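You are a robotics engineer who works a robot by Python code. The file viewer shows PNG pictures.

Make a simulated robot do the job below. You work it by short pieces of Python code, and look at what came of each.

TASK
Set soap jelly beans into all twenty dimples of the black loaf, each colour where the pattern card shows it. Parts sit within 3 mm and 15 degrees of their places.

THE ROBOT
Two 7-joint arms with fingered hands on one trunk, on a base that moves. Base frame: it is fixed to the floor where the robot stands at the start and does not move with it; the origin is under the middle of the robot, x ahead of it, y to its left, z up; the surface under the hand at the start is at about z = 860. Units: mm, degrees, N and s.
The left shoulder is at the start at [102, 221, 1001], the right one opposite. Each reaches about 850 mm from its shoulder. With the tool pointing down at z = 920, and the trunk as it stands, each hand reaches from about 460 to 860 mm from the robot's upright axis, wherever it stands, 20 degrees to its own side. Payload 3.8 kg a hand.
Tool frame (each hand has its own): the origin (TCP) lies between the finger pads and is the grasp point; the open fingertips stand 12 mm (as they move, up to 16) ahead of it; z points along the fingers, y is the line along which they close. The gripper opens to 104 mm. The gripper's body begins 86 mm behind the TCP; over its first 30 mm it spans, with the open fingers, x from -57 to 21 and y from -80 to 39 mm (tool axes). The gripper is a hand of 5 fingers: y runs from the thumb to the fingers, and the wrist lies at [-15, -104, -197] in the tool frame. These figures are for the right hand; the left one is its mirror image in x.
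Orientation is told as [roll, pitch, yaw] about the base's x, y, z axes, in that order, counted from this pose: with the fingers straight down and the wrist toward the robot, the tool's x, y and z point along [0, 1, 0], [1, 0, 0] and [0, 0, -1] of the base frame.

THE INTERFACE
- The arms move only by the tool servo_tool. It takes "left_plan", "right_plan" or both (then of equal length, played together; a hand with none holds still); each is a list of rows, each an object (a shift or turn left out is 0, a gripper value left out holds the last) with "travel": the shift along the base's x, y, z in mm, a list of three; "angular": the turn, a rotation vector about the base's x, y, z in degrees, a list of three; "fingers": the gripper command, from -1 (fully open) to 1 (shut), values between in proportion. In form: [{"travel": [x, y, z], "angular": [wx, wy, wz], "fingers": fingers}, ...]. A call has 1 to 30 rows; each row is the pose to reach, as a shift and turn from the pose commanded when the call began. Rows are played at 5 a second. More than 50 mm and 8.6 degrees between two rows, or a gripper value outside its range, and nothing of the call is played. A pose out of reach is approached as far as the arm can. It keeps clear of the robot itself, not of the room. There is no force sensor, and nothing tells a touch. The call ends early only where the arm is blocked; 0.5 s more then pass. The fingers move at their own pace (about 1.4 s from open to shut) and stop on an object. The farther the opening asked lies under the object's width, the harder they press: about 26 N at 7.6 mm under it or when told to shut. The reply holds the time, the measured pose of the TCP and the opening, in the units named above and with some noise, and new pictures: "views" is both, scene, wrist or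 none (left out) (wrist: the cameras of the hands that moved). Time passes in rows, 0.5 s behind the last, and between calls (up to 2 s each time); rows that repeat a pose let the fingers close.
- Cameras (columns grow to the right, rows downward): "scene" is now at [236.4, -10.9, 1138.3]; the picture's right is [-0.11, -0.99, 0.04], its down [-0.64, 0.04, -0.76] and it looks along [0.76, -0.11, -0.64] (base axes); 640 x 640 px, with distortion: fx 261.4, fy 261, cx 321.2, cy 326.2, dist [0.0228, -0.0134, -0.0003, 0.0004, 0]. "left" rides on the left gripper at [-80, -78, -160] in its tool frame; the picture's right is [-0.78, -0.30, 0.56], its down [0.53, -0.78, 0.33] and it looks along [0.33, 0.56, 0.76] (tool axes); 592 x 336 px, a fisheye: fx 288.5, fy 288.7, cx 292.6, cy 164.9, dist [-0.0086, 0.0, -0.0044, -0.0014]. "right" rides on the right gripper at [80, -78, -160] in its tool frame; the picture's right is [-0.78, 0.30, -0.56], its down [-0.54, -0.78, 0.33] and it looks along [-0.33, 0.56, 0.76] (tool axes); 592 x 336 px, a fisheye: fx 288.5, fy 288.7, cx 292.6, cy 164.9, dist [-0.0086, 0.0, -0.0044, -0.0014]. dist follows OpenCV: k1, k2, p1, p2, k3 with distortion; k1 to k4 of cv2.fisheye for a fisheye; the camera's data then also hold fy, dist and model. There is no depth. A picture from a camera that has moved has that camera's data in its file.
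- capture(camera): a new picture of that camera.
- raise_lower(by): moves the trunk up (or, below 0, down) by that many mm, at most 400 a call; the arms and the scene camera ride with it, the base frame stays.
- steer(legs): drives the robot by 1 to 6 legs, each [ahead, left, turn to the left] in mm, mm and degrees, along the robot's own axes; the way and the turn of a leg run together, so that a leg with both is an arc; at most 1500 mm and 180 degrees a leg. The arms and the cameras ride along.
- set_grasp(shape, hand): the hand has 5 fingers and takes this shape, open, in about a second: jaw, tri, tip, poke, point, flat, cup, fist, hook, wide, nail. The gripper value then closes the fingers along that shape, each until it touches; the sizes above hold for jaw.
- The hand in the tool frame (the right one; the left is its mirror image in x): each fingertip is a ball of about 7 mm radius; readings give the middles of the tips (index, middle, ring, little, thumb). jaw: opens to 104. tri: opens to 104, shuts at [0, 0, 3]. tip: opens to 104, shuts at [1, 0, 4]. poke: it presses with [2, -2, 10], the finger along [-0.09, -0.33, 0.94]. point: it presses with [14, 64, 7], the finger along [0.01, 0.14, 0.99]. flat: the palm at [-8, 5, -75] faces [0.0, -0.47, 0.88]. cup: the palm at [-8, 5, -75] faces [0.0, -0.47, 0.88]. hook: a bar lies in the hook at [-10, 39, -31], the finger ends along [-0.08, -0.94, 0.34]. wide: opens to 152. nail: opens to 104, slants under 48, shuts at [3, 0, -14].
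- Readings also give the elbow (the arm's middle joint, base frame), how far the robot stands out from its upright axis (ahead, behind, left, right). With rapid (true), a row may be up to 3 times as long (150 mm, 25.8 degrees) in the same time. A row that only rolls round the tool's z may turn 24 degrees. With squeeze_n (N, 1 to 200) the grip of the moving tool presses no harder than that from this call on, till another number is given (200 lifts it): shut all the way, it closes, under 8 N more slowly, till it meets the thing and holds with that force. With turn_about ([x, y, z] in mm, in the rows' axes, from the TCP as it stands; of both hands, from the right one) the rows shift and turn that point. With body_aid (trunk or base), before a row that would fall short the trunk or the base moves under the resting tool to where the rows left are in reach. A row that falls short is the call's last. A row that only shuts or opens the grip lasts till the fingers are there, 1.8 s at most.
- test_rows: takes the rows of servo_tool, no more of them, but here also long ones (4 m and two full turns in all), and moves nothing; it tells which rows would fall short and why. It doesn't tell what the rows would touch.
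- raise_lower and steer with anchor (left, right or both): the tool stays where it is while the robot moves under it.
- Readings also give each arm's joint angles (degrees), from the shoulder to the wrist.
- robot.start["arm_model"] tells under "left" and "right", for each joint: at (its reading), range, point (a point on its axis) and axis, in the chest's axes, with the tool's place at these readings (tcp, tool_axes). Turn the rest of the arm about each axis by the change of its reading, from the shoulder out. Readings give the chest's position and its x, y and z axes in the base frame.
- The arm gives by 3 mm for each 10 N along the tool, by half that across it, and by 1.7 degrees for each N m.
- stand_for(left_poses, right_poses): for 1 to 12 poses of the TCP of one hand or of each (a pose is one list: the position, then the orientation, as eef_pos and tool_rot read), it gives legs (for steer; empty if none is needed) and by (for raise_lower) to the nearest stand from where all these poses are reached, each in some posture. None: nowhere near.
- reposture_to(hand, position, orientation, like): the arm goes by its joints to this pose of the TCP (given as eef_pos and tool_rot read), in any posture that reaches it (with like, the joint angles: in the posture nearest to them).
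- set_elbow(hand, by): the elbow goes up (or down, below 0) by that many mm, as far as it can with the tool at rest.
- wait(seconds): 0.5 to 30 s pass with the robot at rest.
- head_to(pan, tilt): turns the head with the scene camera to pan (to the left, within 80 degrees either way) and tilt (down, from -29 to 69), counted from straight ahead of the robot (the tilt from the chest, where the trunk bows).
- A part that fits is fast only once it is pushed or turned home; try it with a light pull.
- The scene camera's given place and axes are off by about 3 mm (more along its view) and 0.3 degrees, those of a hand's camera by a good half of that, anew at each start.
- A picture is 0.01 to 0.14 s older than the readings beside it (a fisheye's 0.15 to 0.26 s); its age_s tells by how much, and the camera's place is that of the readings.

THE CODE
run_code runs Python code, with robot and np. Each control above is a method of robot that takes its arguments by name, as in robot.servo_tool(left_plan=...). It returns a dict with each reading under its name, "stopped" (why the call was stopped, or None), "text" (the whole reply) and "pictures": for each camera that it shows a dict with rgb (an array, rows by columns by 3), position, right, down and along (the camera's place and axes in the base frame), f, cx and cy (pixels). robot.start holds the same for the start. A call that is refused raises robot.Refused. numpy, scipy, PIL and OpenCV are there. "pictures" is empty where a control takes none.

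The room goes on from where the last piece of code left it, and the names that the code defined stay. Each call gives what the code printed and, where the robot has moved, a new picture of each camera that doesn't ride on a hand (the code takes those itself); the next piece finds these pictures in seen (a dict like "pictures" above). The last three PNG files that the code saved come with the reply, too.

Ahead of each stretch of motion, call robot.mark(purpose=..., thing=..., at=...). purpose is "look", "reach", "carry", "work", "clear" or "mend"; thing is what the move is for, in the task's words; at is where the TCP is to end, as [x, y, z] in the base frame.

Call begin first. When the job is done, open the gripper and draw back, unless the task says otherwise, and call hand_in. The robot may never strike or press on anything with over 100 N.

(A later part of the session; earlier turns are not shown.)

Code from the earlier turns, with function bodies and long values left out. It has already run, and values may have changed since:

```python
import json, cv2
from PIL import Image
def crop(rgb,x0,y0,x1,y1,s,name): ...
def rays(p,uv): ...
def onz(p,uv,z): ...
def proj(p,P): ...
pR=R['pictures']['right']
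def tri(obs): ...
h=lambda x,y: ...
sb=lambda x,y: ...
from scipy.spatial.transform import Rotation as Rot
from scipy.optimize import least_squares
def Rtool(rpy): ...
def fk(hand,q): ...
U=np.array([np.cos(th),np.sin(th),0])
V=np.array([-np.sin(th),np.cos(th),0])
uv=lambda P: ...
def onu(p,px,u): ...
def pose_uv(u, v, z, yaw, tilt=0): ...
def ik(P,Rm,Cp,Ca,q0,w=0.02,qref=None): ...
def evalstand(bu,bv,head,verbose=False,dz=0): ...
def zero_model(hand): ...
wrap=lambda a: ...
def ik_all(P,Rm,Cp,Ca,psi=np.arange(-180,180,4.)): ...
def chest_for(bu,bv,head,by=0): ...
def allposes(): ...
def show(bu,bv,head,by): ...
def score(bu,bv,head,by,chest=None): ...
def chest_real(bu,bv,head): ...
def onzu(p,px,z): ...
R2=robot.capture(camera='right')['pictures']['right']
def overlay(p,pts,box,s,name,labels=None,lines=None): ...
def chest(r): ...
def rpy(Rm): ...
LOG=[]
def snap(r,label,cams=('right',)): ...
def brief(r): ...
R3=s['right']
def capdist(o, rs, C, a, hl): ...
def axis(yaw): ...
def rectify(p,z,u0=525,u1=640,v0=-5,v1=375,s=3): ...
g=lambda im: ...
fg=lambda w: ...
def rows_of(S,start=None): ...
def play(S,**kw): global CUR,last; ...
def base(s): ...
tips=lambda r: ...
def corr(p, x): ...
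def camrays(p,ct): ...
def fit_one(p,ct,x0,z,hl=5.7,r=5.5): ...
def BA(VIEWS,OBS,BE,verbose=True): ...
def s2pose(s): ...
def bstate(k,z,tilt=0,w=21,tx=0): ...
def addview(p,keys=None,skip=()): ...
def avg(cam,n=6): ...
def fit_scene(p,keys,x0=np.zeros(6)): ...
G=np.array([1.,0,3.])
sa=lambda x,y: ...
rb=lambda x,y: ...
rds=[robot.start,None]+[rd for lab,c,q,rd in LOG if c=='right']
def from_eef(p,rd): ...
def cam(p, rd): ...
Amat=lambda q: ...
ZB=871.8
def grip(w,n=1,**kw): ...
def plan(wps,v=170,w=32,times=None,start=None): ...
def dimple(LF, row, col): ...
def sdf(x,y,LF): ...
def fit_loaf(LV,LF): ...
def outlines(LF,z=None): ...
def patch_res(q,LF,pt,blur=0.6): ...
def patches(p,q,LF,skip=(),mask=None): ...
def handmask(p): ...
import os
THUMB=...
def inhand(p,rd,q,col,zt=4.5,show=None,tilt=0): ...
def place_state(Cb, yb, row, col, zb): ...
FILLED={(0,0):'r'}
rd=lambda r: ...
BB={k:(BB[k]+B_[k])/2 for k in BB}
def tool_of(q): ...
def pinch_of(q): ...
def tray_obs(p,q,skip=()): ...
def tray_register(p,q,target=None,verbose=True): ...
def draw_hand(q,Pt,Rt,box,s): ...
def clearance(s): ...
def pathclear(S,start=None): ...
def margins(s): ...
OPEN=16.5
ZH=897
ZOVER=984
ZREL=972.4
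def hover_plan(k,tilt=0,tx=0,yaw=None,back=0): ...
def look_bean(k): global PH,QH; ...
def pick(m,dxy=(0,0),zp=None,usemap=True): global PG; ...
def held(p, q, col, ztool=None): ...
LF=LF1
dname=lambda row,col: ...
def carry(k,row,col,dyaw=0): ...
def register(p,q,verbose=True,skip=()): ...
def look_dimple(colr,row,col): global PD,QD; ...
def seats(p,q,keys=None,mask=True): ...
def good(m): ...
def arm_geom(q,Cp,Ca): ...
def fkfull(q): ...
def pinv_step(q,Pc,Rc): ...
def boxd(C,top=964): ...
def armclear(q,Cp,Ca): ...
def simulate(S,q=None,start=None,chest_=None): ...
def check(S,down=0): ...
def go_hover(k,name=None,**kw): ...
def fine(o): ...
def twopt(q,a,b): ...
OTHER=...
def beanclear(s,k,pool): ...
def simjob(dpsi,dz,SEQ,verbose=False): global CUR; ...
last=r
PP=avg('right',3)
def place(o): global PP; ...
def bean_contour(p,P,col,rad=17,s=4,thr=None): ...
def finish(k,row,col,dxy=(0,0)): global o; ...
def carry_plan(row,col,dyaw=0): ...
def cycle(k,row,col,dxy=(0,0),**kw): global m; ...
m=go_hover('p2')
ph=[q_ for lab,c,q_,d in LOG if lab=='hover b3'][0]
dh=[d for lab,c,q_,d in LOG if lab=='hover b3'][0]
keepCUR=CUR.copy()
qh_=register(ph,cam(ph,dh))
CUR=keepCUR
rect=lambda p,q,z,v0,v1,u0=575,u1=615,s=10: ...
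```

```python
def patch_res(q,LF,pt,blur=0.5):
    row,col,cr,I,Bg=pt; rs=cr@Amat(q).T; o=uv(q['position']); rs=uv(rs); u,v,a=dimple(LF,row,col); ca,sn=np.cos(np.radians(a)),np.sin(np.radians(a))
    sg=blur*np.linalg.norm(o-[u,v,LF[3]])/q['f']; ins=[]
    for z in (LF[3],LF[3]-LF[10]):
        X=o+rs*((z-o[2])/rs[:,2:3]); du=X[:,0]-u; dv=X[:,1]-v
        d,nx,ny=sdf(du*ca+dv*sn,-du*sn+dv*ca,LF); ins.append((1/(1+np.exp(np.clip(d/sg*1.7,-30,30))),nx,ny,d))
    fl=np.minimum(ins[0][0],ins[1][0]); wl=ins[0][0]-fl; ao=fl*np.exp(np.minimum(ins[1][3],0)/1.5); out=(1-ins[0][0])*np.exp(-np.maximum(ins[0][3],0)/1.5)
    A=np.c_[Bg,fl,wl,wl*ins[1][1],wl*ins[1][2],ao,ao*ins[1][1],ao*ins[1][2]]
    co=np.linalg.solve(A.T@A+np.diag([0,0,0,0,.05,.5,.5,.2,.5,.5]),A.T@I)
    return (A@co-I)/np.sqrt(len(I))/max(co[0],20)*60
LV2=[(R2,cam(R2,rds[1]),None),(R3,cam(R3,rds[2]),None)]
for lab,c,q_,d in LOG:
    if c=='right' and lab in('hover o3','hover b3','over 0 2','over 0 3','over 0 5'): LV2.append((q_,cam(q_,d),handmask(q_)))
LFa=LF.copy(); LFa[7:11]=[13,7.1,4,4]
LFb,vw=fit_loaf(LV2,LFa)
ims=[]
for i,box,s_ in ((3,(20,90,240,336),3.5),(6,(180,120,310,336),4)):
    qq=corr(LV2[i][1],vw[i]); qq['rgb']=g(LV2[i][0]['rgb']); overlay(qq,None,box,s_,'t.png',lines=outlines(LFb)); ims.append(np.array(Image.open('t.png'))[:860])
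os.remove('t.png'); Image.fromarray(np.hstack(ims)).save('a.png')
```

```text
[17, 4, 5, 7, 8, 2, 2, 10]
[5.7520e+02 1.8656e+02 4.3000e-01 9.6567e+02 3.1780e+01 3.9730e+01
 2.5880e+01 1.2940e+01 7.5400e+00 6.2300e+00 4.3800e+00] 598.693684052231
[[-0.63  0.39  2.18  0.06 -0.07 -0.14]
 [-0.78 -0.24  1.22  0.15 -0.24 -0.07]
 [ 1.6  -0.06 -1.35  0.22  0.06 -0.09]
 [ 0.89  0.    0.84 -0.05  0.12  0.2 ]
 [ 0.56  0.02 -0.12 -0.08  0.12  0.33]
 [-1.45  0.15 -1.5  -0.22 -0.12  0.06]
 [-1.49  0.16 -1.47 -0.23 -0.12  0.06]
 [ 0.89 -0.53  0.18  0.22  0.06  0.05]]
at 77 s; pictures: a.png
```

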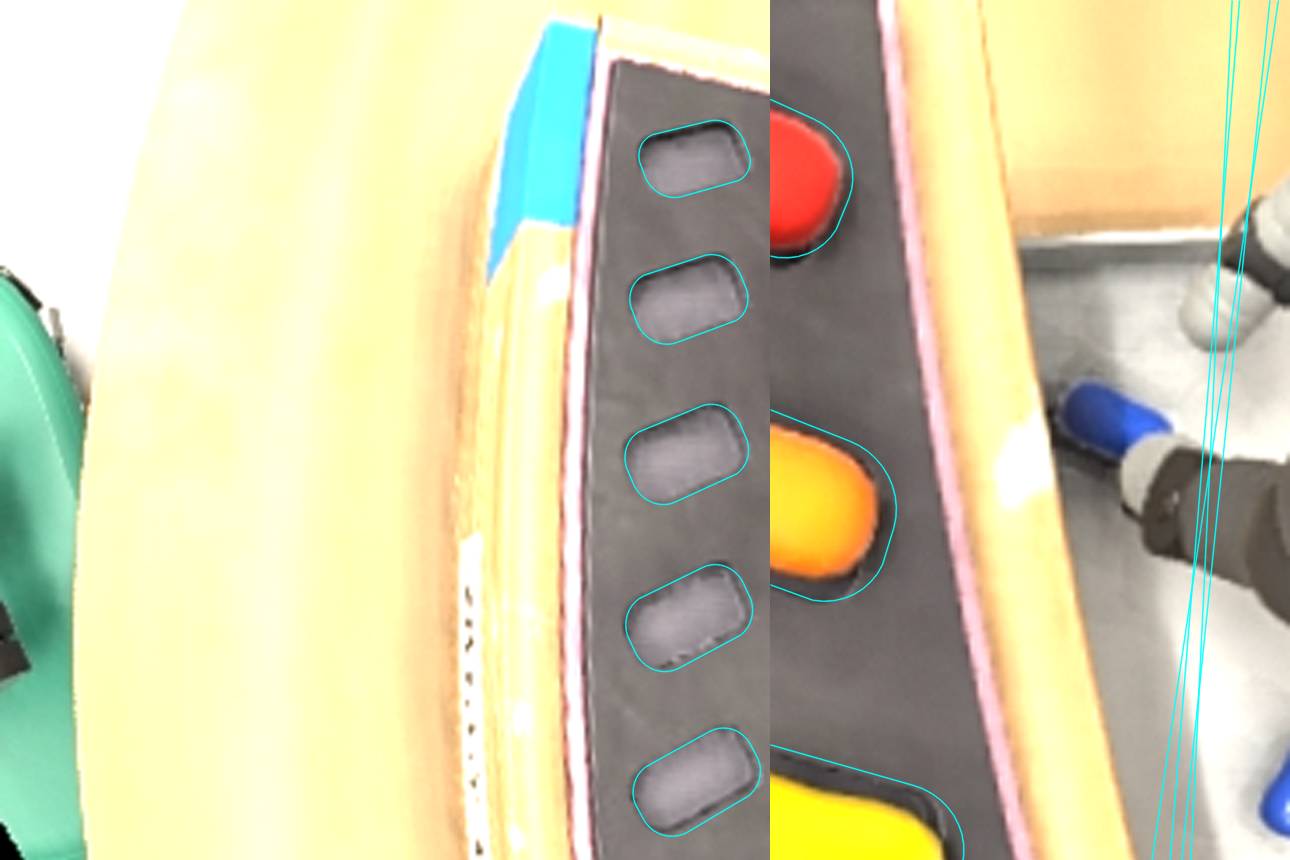

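```python
def patch_res(q,LF,pt,blur=0.6):
    row,col,cr,I,Bg=pt; rs=cr@Amat(q).T; o=uv(q['position']); rs=uv(rs); u,v,a=dimple(LF,row,col); ca,sn=np.cos(np.radians(a)),np.sin(np.radians(a))
    sg=blur*np.linalg.norm(o-[u,v,LF[3]])/q['f']; ins=[]
    for z in (LF[3],LF[3]-LF[10]):
        X=o+rs*((z-o[2])/rs[:,2:3]); du=X[:,0]-u; dv=X[:,1]-v
        d,nx,ny=sdf(du*ca+dv*sn,-du*sn+dv*ca,LF); ins.append((1/(1+np.exp(np.clip(d/sg*1.7,-30,30))),nx,ny,d))
    fl=np.minimum(ins[0][0],ins[1][0]); wl=ins[0][0]-fl
    A=np.c_[Bg,fl,wl,wl*ins[1][1],wl*ins[1][2],fl*np.exp(np.minimum(ins[1][3],0)/2.5)]
    co=np.linalg.solve(A.T@A+np.diag([0,0,0,0,.05,.5,.5,.2]),A.T@I)
    return (A@co-I)/np.sqrt(len(I))/max(co[0],20)*60
def logview(label):
    q_,d=[(q_,d) for lab,c,q_,d in LOG if lab==label and c=='right'][-1]; return tray_register(q_,cam(q_,d),verbose=False)[0]
def grid(im,u1,v1,s):
    im=im.copy()
    for v in range(int(v1//10*10),int(v1-im.shape[1]/s),-10): x=int((v1-v)*s); cv2.line(im,(x,0),(x,8),(0,255,255),1); cv2.putText(im,str(v),(x-10,20),0,0.35,(0,255,255),1) if v%20==0 else None
    for u in range(int(u1//10*10),int(u1-im.shape[0]/s),-10): y=int((u1-u)*s); cv2.line(im,(0,y),(8,y),(0,255,255),1); cv2.putText(im,str(u),(10,y+4),0,0.35,(0,255,255),1) if u%20==0 else None
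    return im
vs=[QD,logview('hover o3'),cam(pR,rds[0]),logview('hover p2')]
Image.fromarray(np.hstack([grid(rectify(q,875,640,900,30,130,3.2),900,130,3.2) for q in vs])).save('a.png')
vs=[logview('hover y3'),logview('hover p2'),logview('hover g4')]
Image.fromarray(np.vstack([grid(rectify(q,875,820,910,170,370,4),910,370,4) for q in vs])).save('b.png')
print([uv(q['position']).round() for q in vs])
```

```text
[array([ 683.,  345., 1062.]), array([ 674.,  169., 1063.]), array([ 621.,  331., 1062.])]
at 77 s; pictures: a.png, b.png
```

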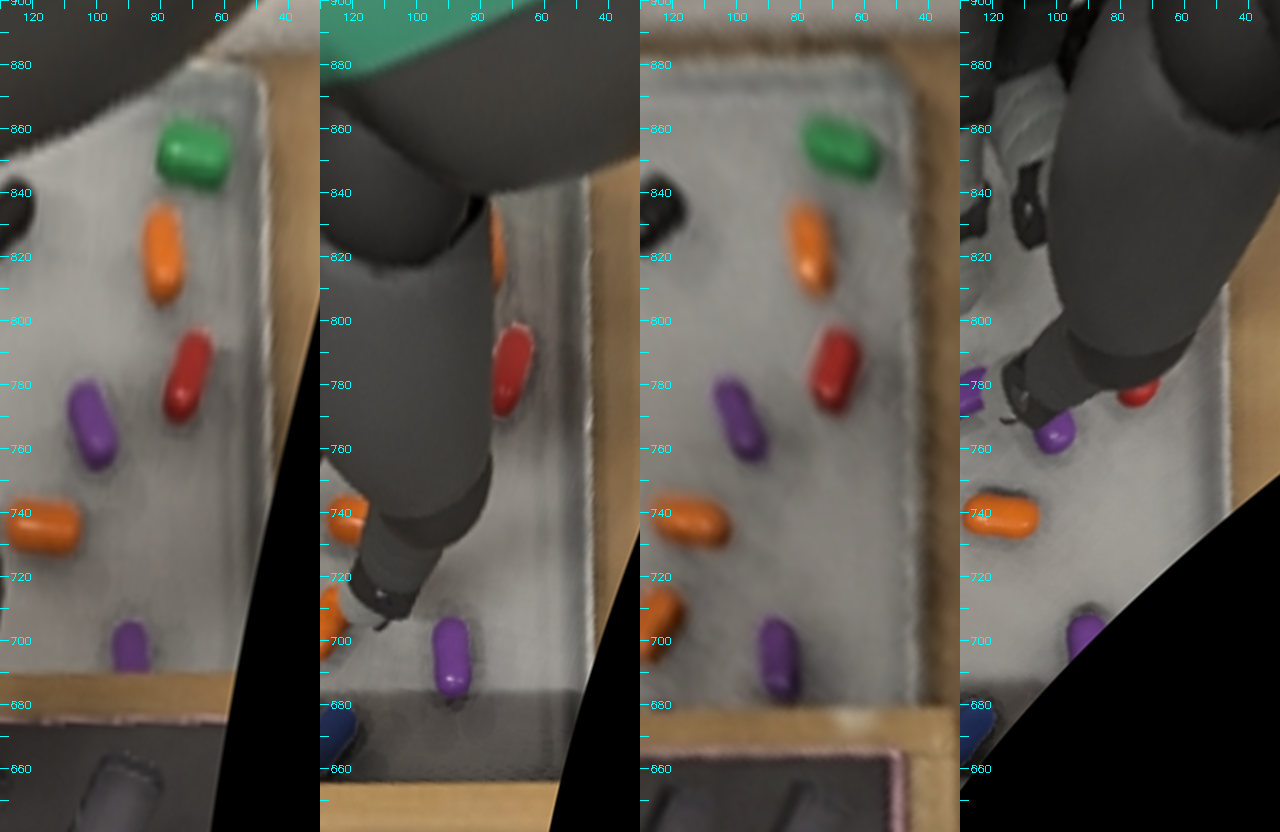

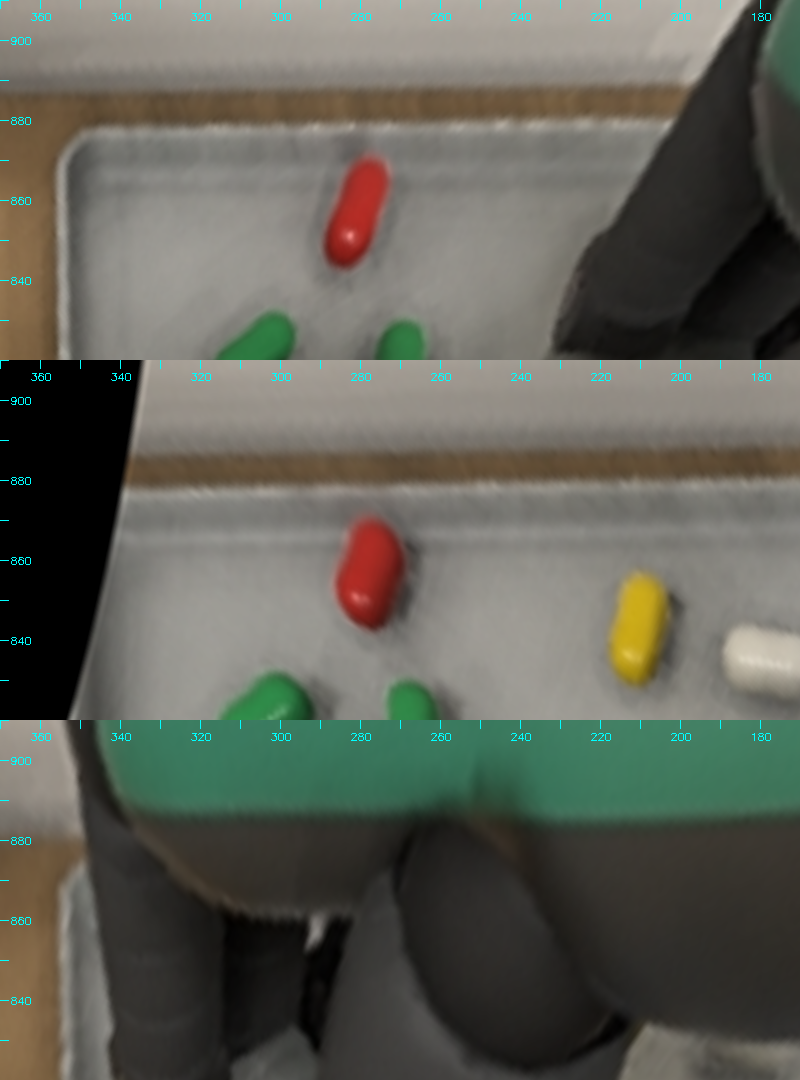

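```python
def place(o):
    row,col=o['row'],o['col']; u,v,a=dimple(LF,row,col); dy=(a+90)-o['yaw']
    t=CUR.copy(); off=Rot.from_euler('z',dy,degrees=True).apply(uv(o['C'])-t[:3]); t[:2]=np.array([u,v])-off[:2]; t[3]+=dy
    t[2]=ZREL-0.5*(o['pin'][2]-CUR[2]); print('step',(t-CUR)[:4].round(1))
    a_=t.copy(); a_[2]+=4; S=plan([a_,t],times=[0.4,0.35]); op=t.copy(); op[6]=OPEN
    r=play(np.vstack([S,t,op,op,op])); FILLED[(row,col)]=o['colr']
    global PP
    PP=avg('right',3); q=register(PP,cam(PP,last),verbose=False); print('released at',pinch_of(q).round(1)); res=seats(PP,q,[(row,col-2),(row,col-1),(row,col)])
    Image.fromarray(np.clip(cv2.resize(PP['rgb'][150:300,210:350],None,fx=5,fy=5,interpolation=cv2.INTER_CUBIC)*1.5,0,255).astype(np.uint8)).save('seat.png')
    d=res.get((row,col)); return d is not None and abs(d[0])<2.2 and abs(d[1])<2.2 and abs(d[2])<10
print(cycle('r2',0,6,dxy=(0.6,1.9)))
```

```text
r2 clear loaf 19 wall 57; at the bean 65 57
11 rows: every row is in reach | elbow 121 forearm 102 margin 20 q2max 93 maxstep 11
t 79.9 stop None tcp uv [788.   71.2 900.2] rot [0.0, 0.0, 51.8] w 18.8 q [63.5, 69.1, -47.8, 66.0, 104.7, -70.0, -54.3] elbow [ 454. -134. 1086.] chest z 1146.4
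  tips [[-0.1, 15.0, 4.1], [-8.3, -3.8, -48.3], [-25.2, -6.3, -54.8], [-36.7, -8.2, -62.1], [-0.3, -15.8, 3.7]]
  off uv [-0.2  0.8  0.2] deg [ 0.  0. -0.]
tray reg on 11 [ 0.56  0.91 -0.17 -0.02  0.05  0.  ] {'b1': ([0.1, -0.1], -0.7, 0.2), 'b2': ([-0.4, 0.1], 1.1, 0.3), 'g2': ([-0.0, 0.3], 0.4, 0.3), 'g3': ([0.1, -0.1], 0.7, 0.3), 'o1': ([0.0, -0.1], -0.3, 0.2), 'o2': ([0.0, 0.0], -0.1, 0.2), 'p1': ([0.1, 0.1], -1.0, 0.3), 'p3': ([0.1, 0.2], -0.3, 0.3), 'r1': ([-0.2, -0.2], 0.5, 0.2), 'r2': ([-0.6, 0.3], 1.7, 0.3), 'r4': ([0.0, -0.1], 0.4, 0.2), 'y1': ([-0.1, 0.1], 0.1, 0.2), 'y2': ([-0.1, 0.1], 0.0, 0.2)}
bean [786.7  71.  871.8] yaw 74.6 fit 0.31 n 40 pinch [787.5  70.5 897.5] cmd [787.2  70.7 897. ]
t 82.2 stop None tcp uv [787.2  72.6 875.8] rot [0.0, 0.0, 51.8] w 11.9 q [61.1, 68.1, -47.9, 65.1, 105.0, -67.6, -55.8] elbow [ 457. -133. 1078.] chest z 1146.3
  tips [[0.1, 12.1, 3.9], [-7.8, -3.7, -52.9], [-24.6, -7.1, -59.7], [-36.7, -8.4, -65.7], [-0.5, -12.2, 2.6]]
  off uv [-1.2  0.1 -0.1] deg [ 0.  0. -0.]
held: tool [0.4 1.2 4.5] dyaw 1.3 fit 0.20 r 5.8
clear loaf 12 wall 56 reach (124, [-35, 20, 20, 20, 20, 16])
12 rows: every row is in reach | elbow 122 forearm 103 margin 20 q2max 101 maxstep 11
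t 85.0 stop None tcp uv [595.5 137.7 987.1] rot [-0.2, 0.0, 43.1] w 12.2 q [65.4, 99.9, -51.8, 124.4, 102.4, -54.9, -8.3] elbow [ 363. -222. 1174.] chest z 1147.8
  tips [[0.1, 12.1, 3.9], [-7.9, -3.3, -57.1], [-24.8, -5.8, -64.5], [-37.4, -5.9, -68.4], [0.0, -12.8, 2.2]]
  off uv [-0.8 -0.4  0.1] deg [-0.1 -0.1  0.1]
registered on 11 dimples [ 0.42 -0.4  -0.32  0.03  0.03  0.07]
held: tool [0.2 0.8 4.5] dyaw 2.8 fit 0.34 r 6.2
bean [596.8 138.7 983.1] yaw 66.8 dimple [595.4 138.5  65.3] pinch [595.7 138.3 984.6] cmd [595.4 138.5 984. ]
step [ -1.3  -0.2 -11.9  -1.5]
t 86.9 stop None tcp uv [594.2 137.4 975.6] rot [-0.1, 0.1, 41.5] w 14.1 q [64.2, 100.6, -53.0, 125.5, 100.4, -52.5, -6.2] elbow [ 359. -221. 1173.] chest z 1147.8
  tips [[0.2, 12.9, 4.0], [-7.9, -3.3, -57.1], [-25.3, -4.8, -64.2], [-37.4, -5.9, -68.4], [0.6, -13.6, 2.6]]
  off uv [-0.7 -0.4  0.5] deg [-0.1  0.  -0. ]
released at [593.7 138.2 972.7]
seat (0, 4) b along -2.7 across 0.1 turn 3.7 r 6.1 fit 0.21
seat (0, 5) p along -1.6 across -0.3 turn -3.3 r 5.9 fit 0.19
seat (0, 6) r along 0.6 across 1.8 turn 0.5 r 5.9 fit 1.64
True
at 87 s; pictures: scene, grip.png, right.png, seat.png
```

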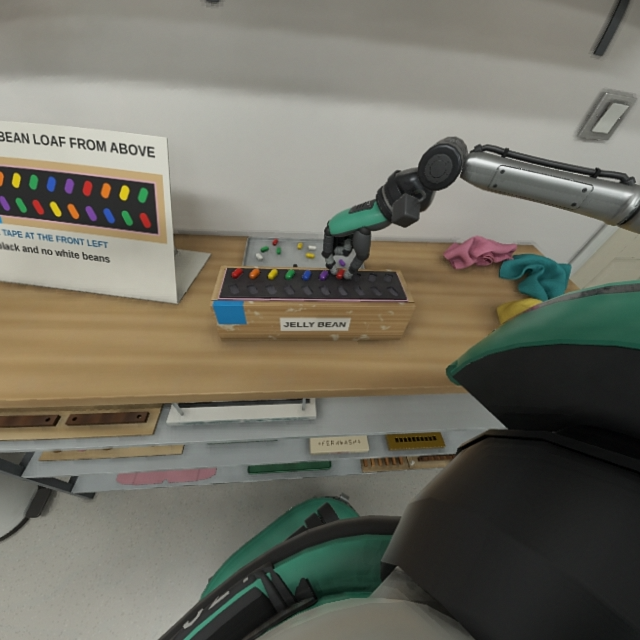

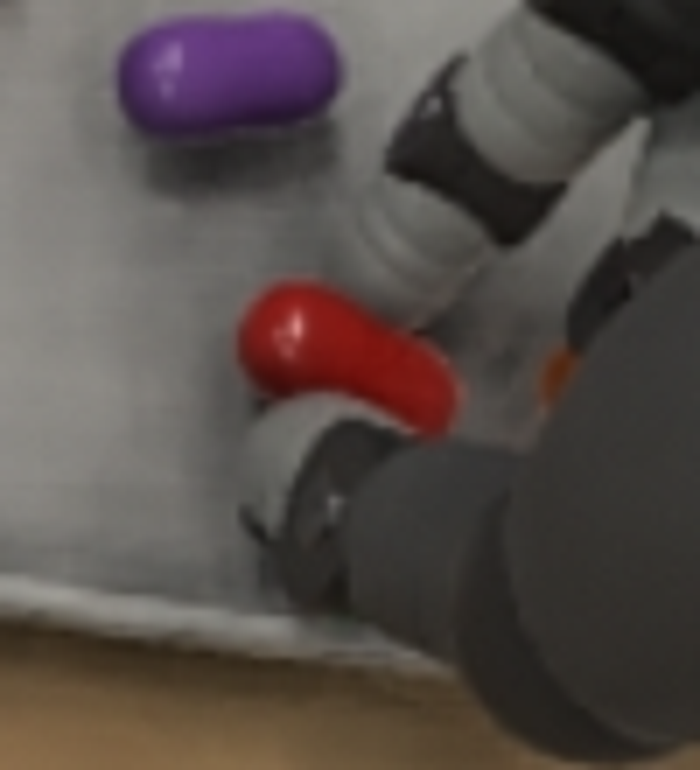

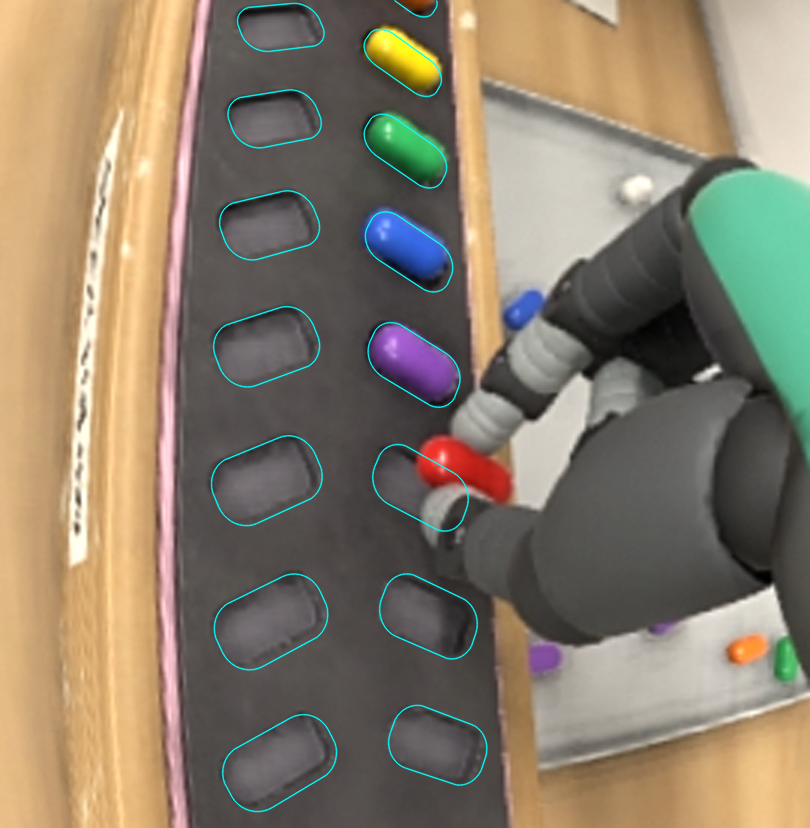

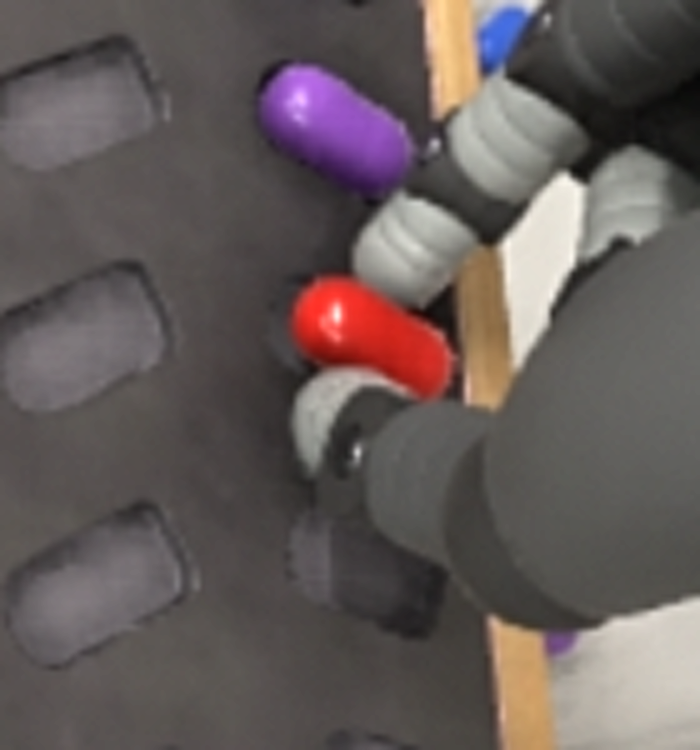

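```python
robot.mark(purpose='clear',thing='red jelly bean in back row dimple 7',at=base(CUR))
r=grip(20,1)
PP=avg('right',3); q=register(PP,cam(PP,last),verbose=False); res=seats(PP,q,[(0,5),(0,6)])
Image.fromarray(np.clip(cv2.resize(PP['rgb'][150:300,210:350],None,fx=5,fy=5,interpolation=cv2.INTER_CUBIC)*1.5,0,255).astype(np.uint8)).save('seat.png')
```

```text
t 87.5 stop None tcp uv [594.2 137.4 975.4] rot [-0.1, 0.1, 41.5] w 22.2 q [64.2, 100.6, -53.0, 125.5, 100.4, -52.5, -6.2] elbow [ 359. -221. 1173.] chest z 1147.8
  tips [[0.8, 16.1, 2.8], [-7.9, -3.3, -57.1], [-25.3, -4.8, -64.2], [-37.4, -5.9, -68.4], [1.4, -16.2, 1.7]]
  off uv [-0.7 -0.4  0.3] deg [-0.1  0.  -0. ]
seat (0, 5) p along -1.6 across -0.2 turn -3.1 r 5.9 fit 0.17
seat (0, 6) r along -2.6 across 0.5 turn 0.4 r 6.0 fit 1.25
at 88 s; pictures: scene, seat.png
```

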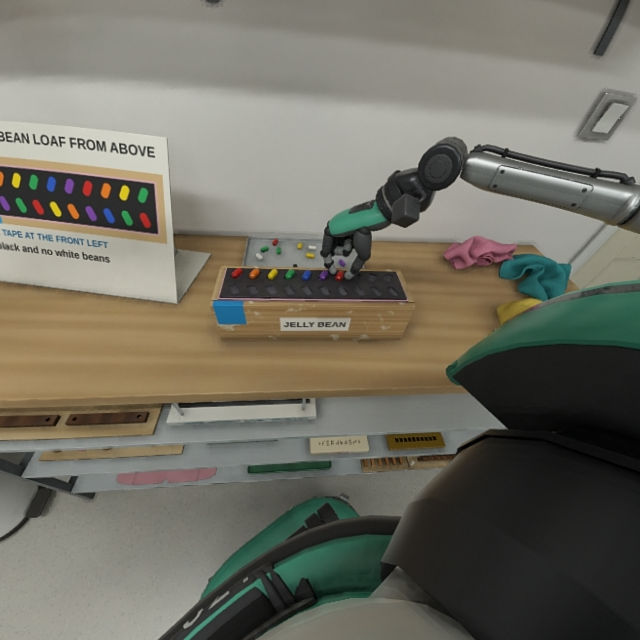

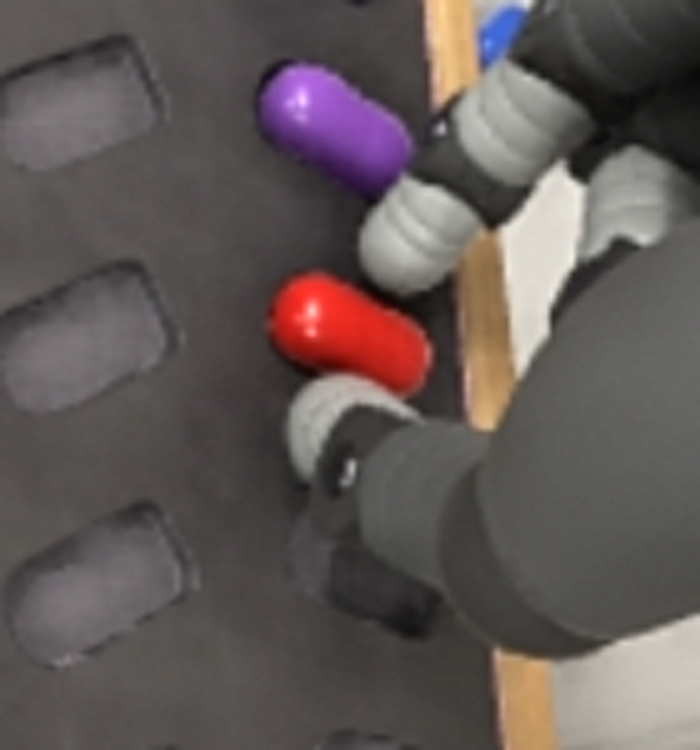

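```python
def place(o,bias=0.7):
    row,col=o['row'],o['col']; u,v,a=dimple(LF,row,col); dy=(a+90)-o['yaw']; u+=bias*np.cos(np.radians(a)); v+=bias*np.sin(np.radians(a))
    t=CUR.copy(); off=Rot.from_euler('z',dy,degrees=True).apply(uv(o['C'])-t[:3]); t[:2]=np.array([u,v])-off[:2]; t[3]+=dy
    t[2]=ZREL-0.5*(o['pin'][2]-CUR[2]); print('step',(t-CUR)[:4].round(1))
    a_=t.copy(); a_[2]+=4; S=plan([a_,t],times=[0.4,0.35]); op=t.copy(); op[6]=20
    r=play(np.vstack([S,t,op,op])); FILLED[(row,col)]=o['colr']
    global PP
    PP=avg('right',3); q=register(PP,cam(PP,last),verbose=False); LOG.append(('set %d %d'%(row,col),'right',PP,rd(last))); print('released at',pinch_of(q).round(1)); res=seats(PP,q,[(row,col-2),(row,col-1),(row,col)])
    Image.fromarray(np.clip(cv2.resize(PP['rgb'][150:300,210:350],None,fx=5,fy=5,interpolation=cv2.INTER_CUBIC)*1.5,0,255).astype(np.uint8)).save('seat.png')
    d=res.get((row,col)); return d is not None and abs(d[0]+0.7)<2.2 and abs(d[1])<2.2 and abs(d[2])<10
def hover_plan(k,tilt=0,tx=0,yaw=None,shift=(0,0)):
    c=CUR.copy(); h_=np.array(bstate(k,ZH,tilt,OPEN,tx)); h_[:2]+=shift
    if yaw is not None: h_[3]=yaw
    def mix(f,u,z):
        s=c+(h_-c)*f; s[0]=u; s[2]=z; s[6]=OPEN; return s
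    up=c.copy(); up[2]=c[2]+14
    um=max(min(h_[0]-3,0.5*(h_[0]+660)),min(h_[0]-3,700))
    w1=mix(0.3,c[0]+0.3*(um-c[0]),998); w2=mix(0.8,um,985 if h_[0]<760 else 975); w3=mix(1,h_[0],ZH+18)
    return plan([up,w1,w2,w3,h_],times=[0.4,0,0,0,0.55],v=200,w=36)
print(cycle('o2',0,7))
```

```text
o2 clear loaf 14 wall 124; at the bean 35 124
17 rows: every row is in reach | elbow 152 forearm 70 margin 18 q2max 101 maxstep 11
t 91.4 stop None tcp uv [738.5 116.4 899.6] rot [0.2, 0.0, -27.1] w 15.9 q [56.5, 74.1, -49.8, 106.5, 45.7, -77.3, 68.5] elbow [ 439. -157. 1089.] chest z 1147.8
  tips [[-0.3, 15.2, 4.3], [-9.2, -4.3, -47.0], [-25.2, -7.0, -54.7], [-36.2, -8.3, -61.5], [0.2, -16.7, 2.1]]
  off uv [-0.8  1.  -0.4] deg [ 0.2 -0.1  0.2]
tray reg on 9 [ 0.57 -1.01 -0.42  0.11 -0.01 -0.03] {'b1': ([0.1, -0.0], 0.4, 0.2), 'b2': ([-0.5, 0.2], 0.7, 0.2), 'g2': ([-0.0, -0.1], 0.2, 0.3), 'g3': ([0.1, -0.3], -0.3, 0.2), 'o2': ([0.3, 0.4], -0.0, 0.3), 'p3': ([0.1, 0.1], -0.7, 0.2), 'r1': ([0.1, -0.2], 0.9, 0.2), 'r4': ([-0.0, 0.2], 0.0, 0.2), 'y1': ([-0.2, 0.1], -0.2, 0.2), 'y2': ([0.1, 0.2], 0.2, 0.2)}
bean [739.7 116.8 871.8] yaw -6.3 fit 0.32 n 38 pinch [739.3 116.9 897.7] cmd [739.4 116.4 897. ]
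t 93.5 stop None tcp uv [739.8 115.9 875.9] rot [0.2, 0.0, -27.1] w 7.3 q [54.3, 73.5, -50.9, 105.6, 43.6, -74.6, 70.0] elbow [ 438. -150. 1084.] chest z 1147.8
  tips [[0.7, 10.2, 3.0], [-7.3, -3.3, -50.8], [-24.7, -6.8, -60.1], [-36.2, -7.5, -66.5], [-0.1, -12.8, 2.7]]
  off uv [0.2 0.7 0.2] deg [ 0.2 -0.1  0.2]
held: tool [ 1.2 -1.1  4.5] dyaw 0.9 fit 0.17 r 6.0
clear loaf 12 wall 124 reach (124, [-27, 13, 20, 20, 20, 16])
16 rows: every row is in reach | elbow 149 forearm 72 margin 20 q2max 107 maxstep 10
t 97.0 stop None tcp uv [596.3 107.  988.8] rot [0.2, 0.3, 43.3] w 5.5 q [63.5, 106.7, -51.7, 123.9, 110.4, -52.7, -16.5] elbow [ 337. -232. 1190.] chest z 1143.8
  tips [[0.7, 10.2, 3.0], [-7.9, -2.4, -56.5], [-25.1, -6.1, -64.3], [-35.6, -7.0, -68.6], [-0.1, -12.8, 2.7]]
  off uv [-0.2  0.9  1.8] deg [-0.1  0.4 -0.1]
registered on 11 dimples [ 0.31 -0.85 -0.4   0.08  0.03  0.13]
held: tool [ 1.5 -0.7  4.5] dyaw 1.0 fit 0.45 r 6.3
bean [594.4 107.2 983.5] yaw 65.4 dimple [595.6 106.5  65.3] pinch [595.1 107.6 985. ] cmd [595.6 106.5 984. ]
step [  1.8  -0.9 -12.1  -0.1]
t 99.7 stop None tcp uv [597.  104.8 975.9] rot [0.2, 0.3, 43.2] w 23.6 q [62.7, 106.7, -53.2, 123.8, 109.7, -50.8, -17.3] elbow [ 338. -230. 1188.] chest z 1143.8
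  tips [[-0.2, 20.8, 3.9], [-7.8, -3.9, -47.0], [-25.2, -7.4, -55.8], [-37.4, -7.8, -61.4], [0.7, -17.6, 2.7]]
  off uv [-1.3 -0.4  1. ] deg [-0.1  0.4 -0.1]
released at [596.5 105.8 972.7]
seat (0, 5) p along -1.7 across -0.1 turn -2.2 r 5.9 fit 0.23
seat (0, 6) r along -2.6 across 0.6 turn 0.1 r 6.0 fit 0.22
seat (0, 7) o along -0.4 across -0.4 turn -0.9 r 6.1 fit 0.21
True
at 100 s; pictures: scene, grip.png, right.png, seat.png
```

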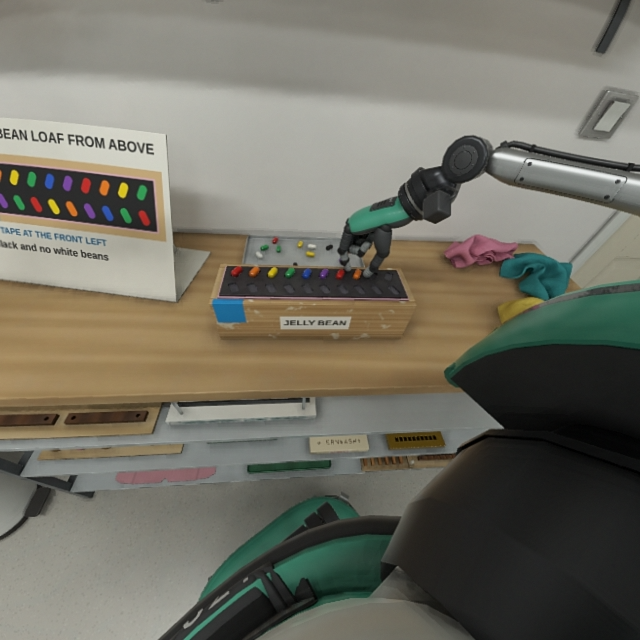

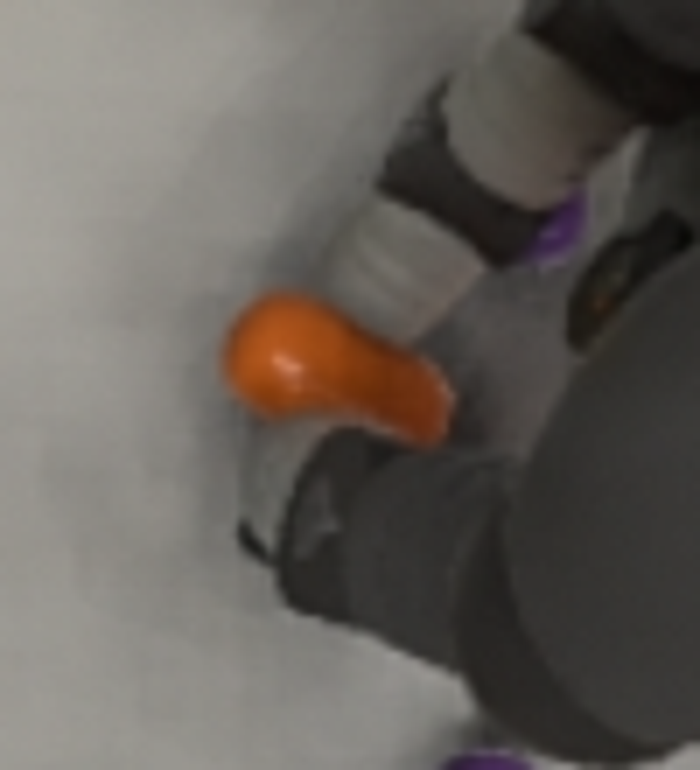

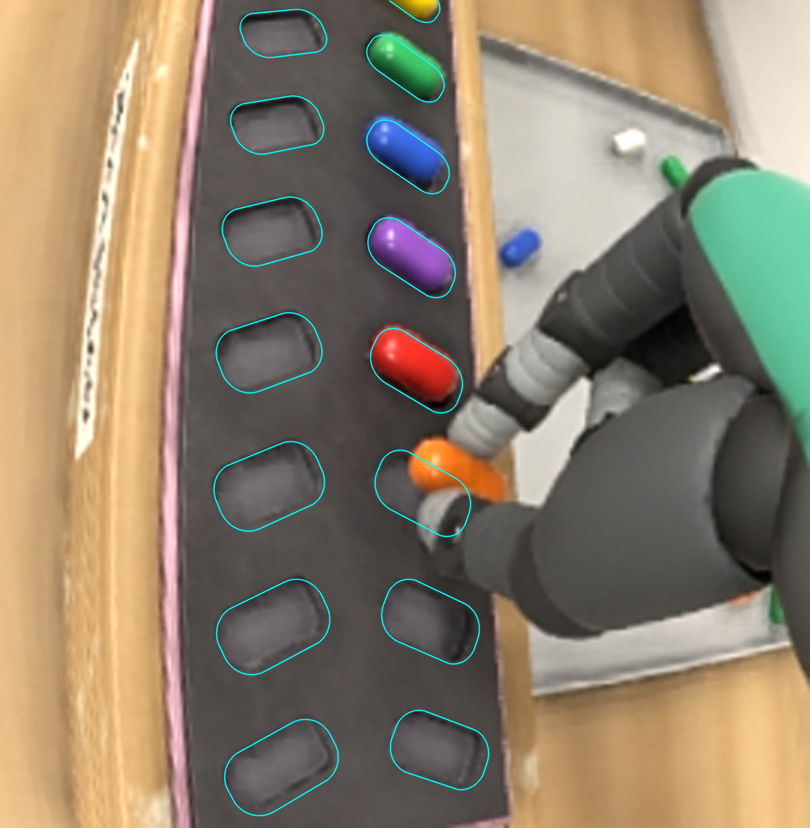

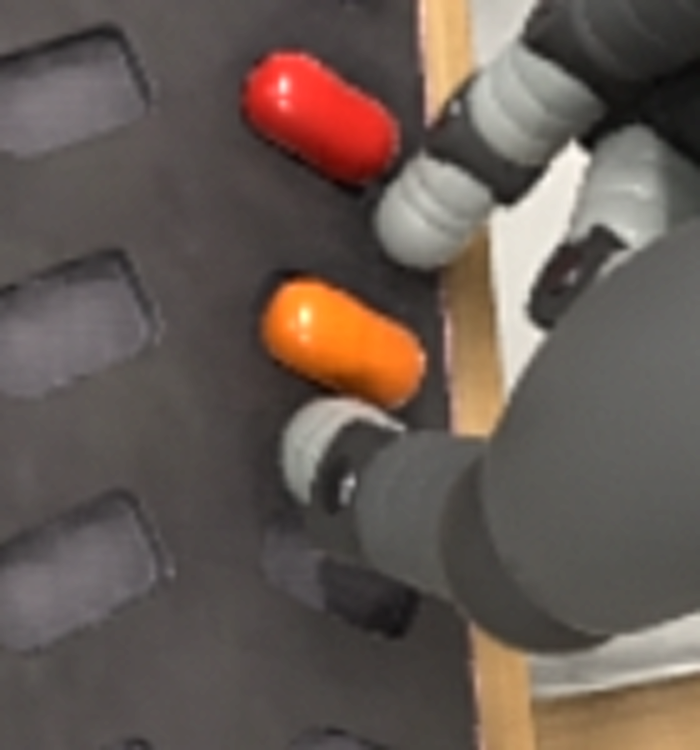

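```python
REL=19.0; OPEN=16.0
def place(o,bias=0.7):
    row,col=o['row'],o['col']; u,v,a=dimple(LF,row,col); dy=(a+90)-o['yaw']; u+=bias*np.cos(np.radians(a)); v+=bias*np.sin(np.radians(a))
    t=CUR.copy(); off=Rot.from_euler('z',dy,degrees=True).apply(uv(o['C'])-t[:3]); t[:2]=np.array([u,v])-off[:2]; t[3]+=dy
    t[2]=ZREL-0.5*(o['pin'][2]-CUR[2]); print('step',(t-CUR)[:4].round(1))
    a_=t.copy(); a_[2]+=4; S=plan([a_,t],times=[0.4,0.35]); op=t.copy(); op[6]=REL
    r=play(np.vstack([S,t,op,op])); FILLED[(row,col)]=o['colr']
    global PP
    PP=avg('right',3); q=register(PP,cam(PP,last),verbose=False); LOG.append(('set %d %d'%(row,col),'right',PP,rd(last))); print('released at',pinch_of(q).round(1)); res=seats(PP,q,[(row,col-2),(row,col-1),(row,col)])
    Image.fromarray(np.clip(cv2.resize(PP['rgb'][150:300,210:350],None,fx=5,fy=5,interpolation=cv2.INTER_CUBIC)*1.5,0,255).astype(np.uint8)).save('seat.png')
    d=res.get((row,col)); return d is not None and abs(d[0]+0.7)<2.2 and abs(d[1])<2.2 and abs(d[2])<10
print(cycle('y2',0,8))
```

```text
y2 clear loaf 14 wall 65; at the bean 78 65
19 rows: every row is in reach | elbow 36 forearm 35 margin 20 q2max 107 maxstep 13
t 103.8 stop None tcp uv [800.4 184.1 901.1] rot [0.3, -0.1, -41.1] w 19.2 q [67.1, 49.5, -51.2, 83.2, 32.6, -90.0, 72.4] elbow [ 493.  -48. 1046.] chest z 1144.1
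  tips [[1.0, 14.9, 4.4], [-7.6, -3.6, -47.2], [-25.2, -7.4, -55.8], [-36.4, -8.6, -61.7], [-0.3, -15.7, 2.1]]
  off uv [0.6 0.9 1.1] deg [ 0.2 -0.3  0.1]
tray reg on 4 [ 0.82  0.27 -0.45 -0.01  0.04 -0.01] {'g2': ([0.2, 0.0], 0.3, 0.2), 'g3': ([0.2, -0.3], -1.3, 0.2), 'r1': ([-0.1, -0.1], 0.1, 0.2), 'y1': ([-0.2, 0.4], -0.2, 0.3), 'y2': ([0.3, 0.9], 0.9, 0.2)}
bean [800.5 185.  871.8] yaw -19.3 fit 0.23 n 39 pinch [799.7 184.3 898.1] cmd [800.1 184.1 897. ]
t 106.2 stop None tcp uv [800.5 182.8 877.2] rot [0.3, -0.1, -41.1] w 4.8 q [64.8, 49.2, -51.6, 82.4, 31.5, -87.4, 73.6] elbow [ 490.  -48. 1040.] chest z 1145.2
  tips [[0.4, 10.7, 5.3], [-8.3, -4.1, -51.8], [-24.8, -6.3, -59.9], [-36.0, -7.9, -66.0], [0.7, -10.4, 2.6]]
  off uv [ 0.2 -0.6  1.8] deg [ 0.2 -0.3  0.1]
held: tool [0.5 0.1 4.5] dyaw 1.2 fit 0.27 r 6.2
clear loaf 12 wall 64 reach (123, [-25, 5, 21, 21, 21, 15])
18 rows: every row is in reach | elbow 36 forearm 35 margin 21 q2max 112 maxstep 14
t 110.1 stop None tcp uv [595.5  74.7 988.2] rot [0.0, 0.0, 43.2] w 1.0 q [65.3, 111.9, -56.2, 123.2, 115.7, -51.2, -24.6] elbow [ 311. -239. 1202.] chest z 1148.3
  tips [[0.4, 10.7, 5.3], [-7.7, -3.2, -56.7], [-24.4, -4.8, -64.1], [-36.7, -6.2, -69.2], [1.0, -12.4, 4.2]]
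  off uv [-1.1  0.5  1.2] deg [0.  0.  0.1]
registered on 9 dimples [-0.04 -0.99 -0.16  0.03 -0.    0.14]
held: tool [ 2.3 -0.2  4.5] dyaw 1.6 fit 0.93 r 5.8
bean [593.9  76.5 983.1] yaw 65.7 dimple [595.7  74.6  65.3] pinch [595.1  76.1 984.6] cmd [595.7  74.6 984. ]
STOP over dimple
False
at 110 s; pictures: scene, grip.png, right.png
```

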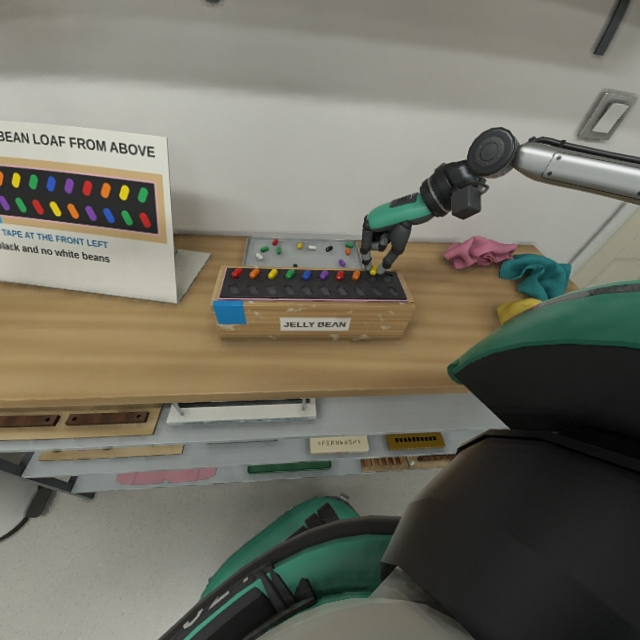

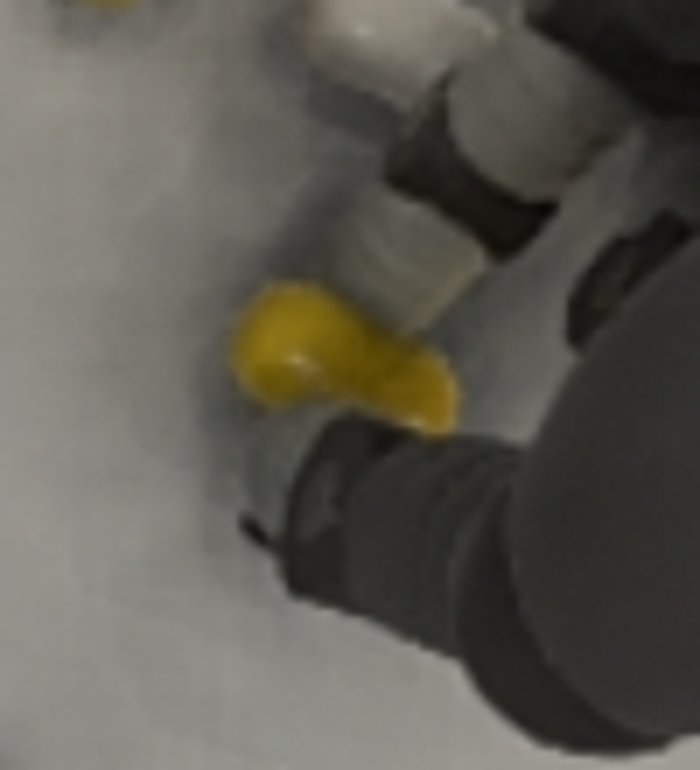

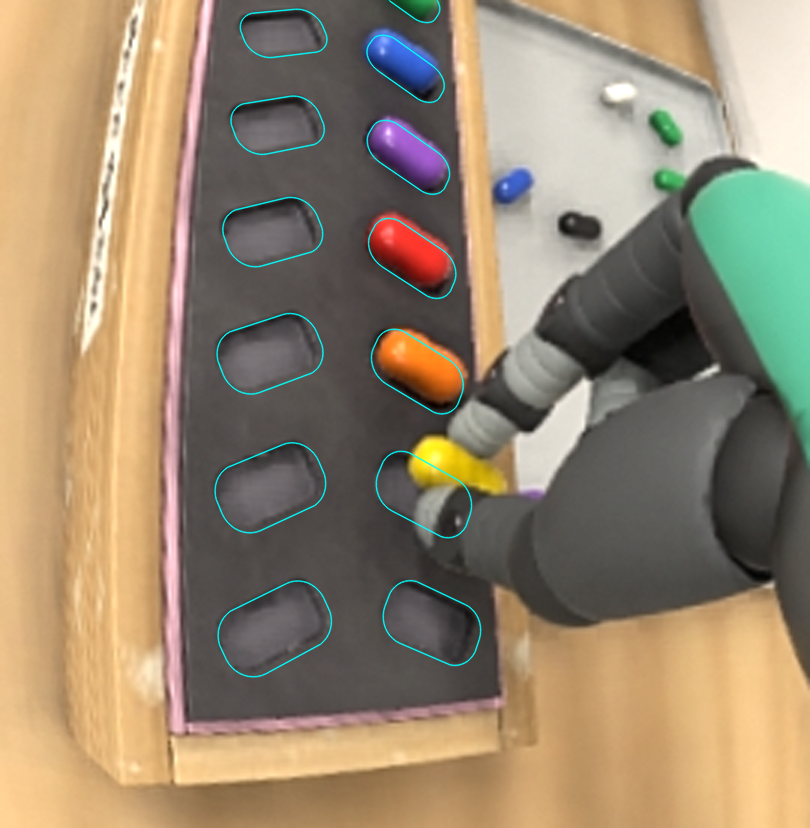

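```python
def held(p,q,col):
    # the held bean in the camera's own tool frame; its height follows the fingertips' reading
    dz=float(np.clip(np.mean(np.array(last['right_fingertips'])[[0,4],2])-3.2,-0.7,2))
    Pt,Rt=tool_of(q); Z=(Pt+Rt@G)[2]-1.5-dz; C0=onz(q,[(284.5,216.5)],Z)[0]; ct=bean_contour(q,C0,col)
    if ct is None: print('no bean in the pinch'); return None
    keep=np.array([cv2.pointPolygonTest(THUMB,(float(x),float(y)),True)<-2.2 for x,y in ct]); rs=rays(q,ct[keep]); y0=CUR[3]
    f=lambda x:np.r_[capdist(q['position'],rs,np.array([x[0],x[1],Z]),axis(x[2]),6.0)-x[3],(x[3]-5.8)*3]
    s=least_squares(f,[C0[0],C0[1],y0,5.6],loss='cauchy',f_scale=0.5); x=s.x; C=np.array([x[0],x[1],Z]); e=np.percentile(np.abs(s.fun),90)
    print('held: tool',(Rt.T@(C-Pt)).round(1),'dyaw %.1f fit %.2f r %.1f'%(x[2]-y0,e,x[3]))
    return dict(C=C,yaw=x[2],tool=Rt.T@(C-Pt),e=e,dz=dz)
_place=place
def place(o,bias=0.7):
    o=dict(o); o['pin']=o['pin']-[0,0,1.4*max(o.get('dz',0),0)]; return _place(o,bias)
o=look_dimple('y',0,8); crop(PD['rgb'],235,165,335,275,7,'grip.png')
if o is not None and np.linalg.norm(uv(o['C'])[:2]-dimple(LF,0,8)[:2])<4.5 and o['e']<1: print(place(o,0.4))
```

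```text
registered on 9 dimples [-0.04 -0.99 -0.16  0.03 -0.    0.14]
held: tool [1.5 0.5 6.1] dyaw 1.2 fit 0.63 r 6.0
bean [594.9  76.7 981.6] yaw 65.3 dimple [595.7  74.6  65.3] pinch [595.1  76.1 984.6] cmd [595.7  74.6 984. ]
step [  1.1  -2.2 -10.8   0. ]
t 112.8 stop None tcp uv [598.3  73.2 977.3] rot [0.0, 0.0, 43.2] w 19.3 q [64.9, 112.0, -57.8, 123.0, 115.5, -49.6, -25.7] elbow [ 311. -239. 1202.] chest z 1148.3
  tips [[0.6, 17.4, 4.0], [-8.8, -3.4, -48.5], [-25.8, -5.4, -57.0], [-36.2, -9.0, -62.1], [-0.4, -17.5, 2.4]]
  off uv [0.6 1.2 1.1] deg [0.  0.  0.1]
released at [596.7  72.9 973.3]
seat (0, 6) r along -2.5 across 0.7 turn -0.4 r 5.9 fit 0.26
seat (0, 7) o along -0.7 across 1.4 turn 1.5 r 6.0 fit 0.25
seat (0, 8) y along 1.1 across 0.5 turn 1.6 r 6.2 fit 0.37
True
at 113 s; pictures: scene, right.png, grip.png, seat.png
```

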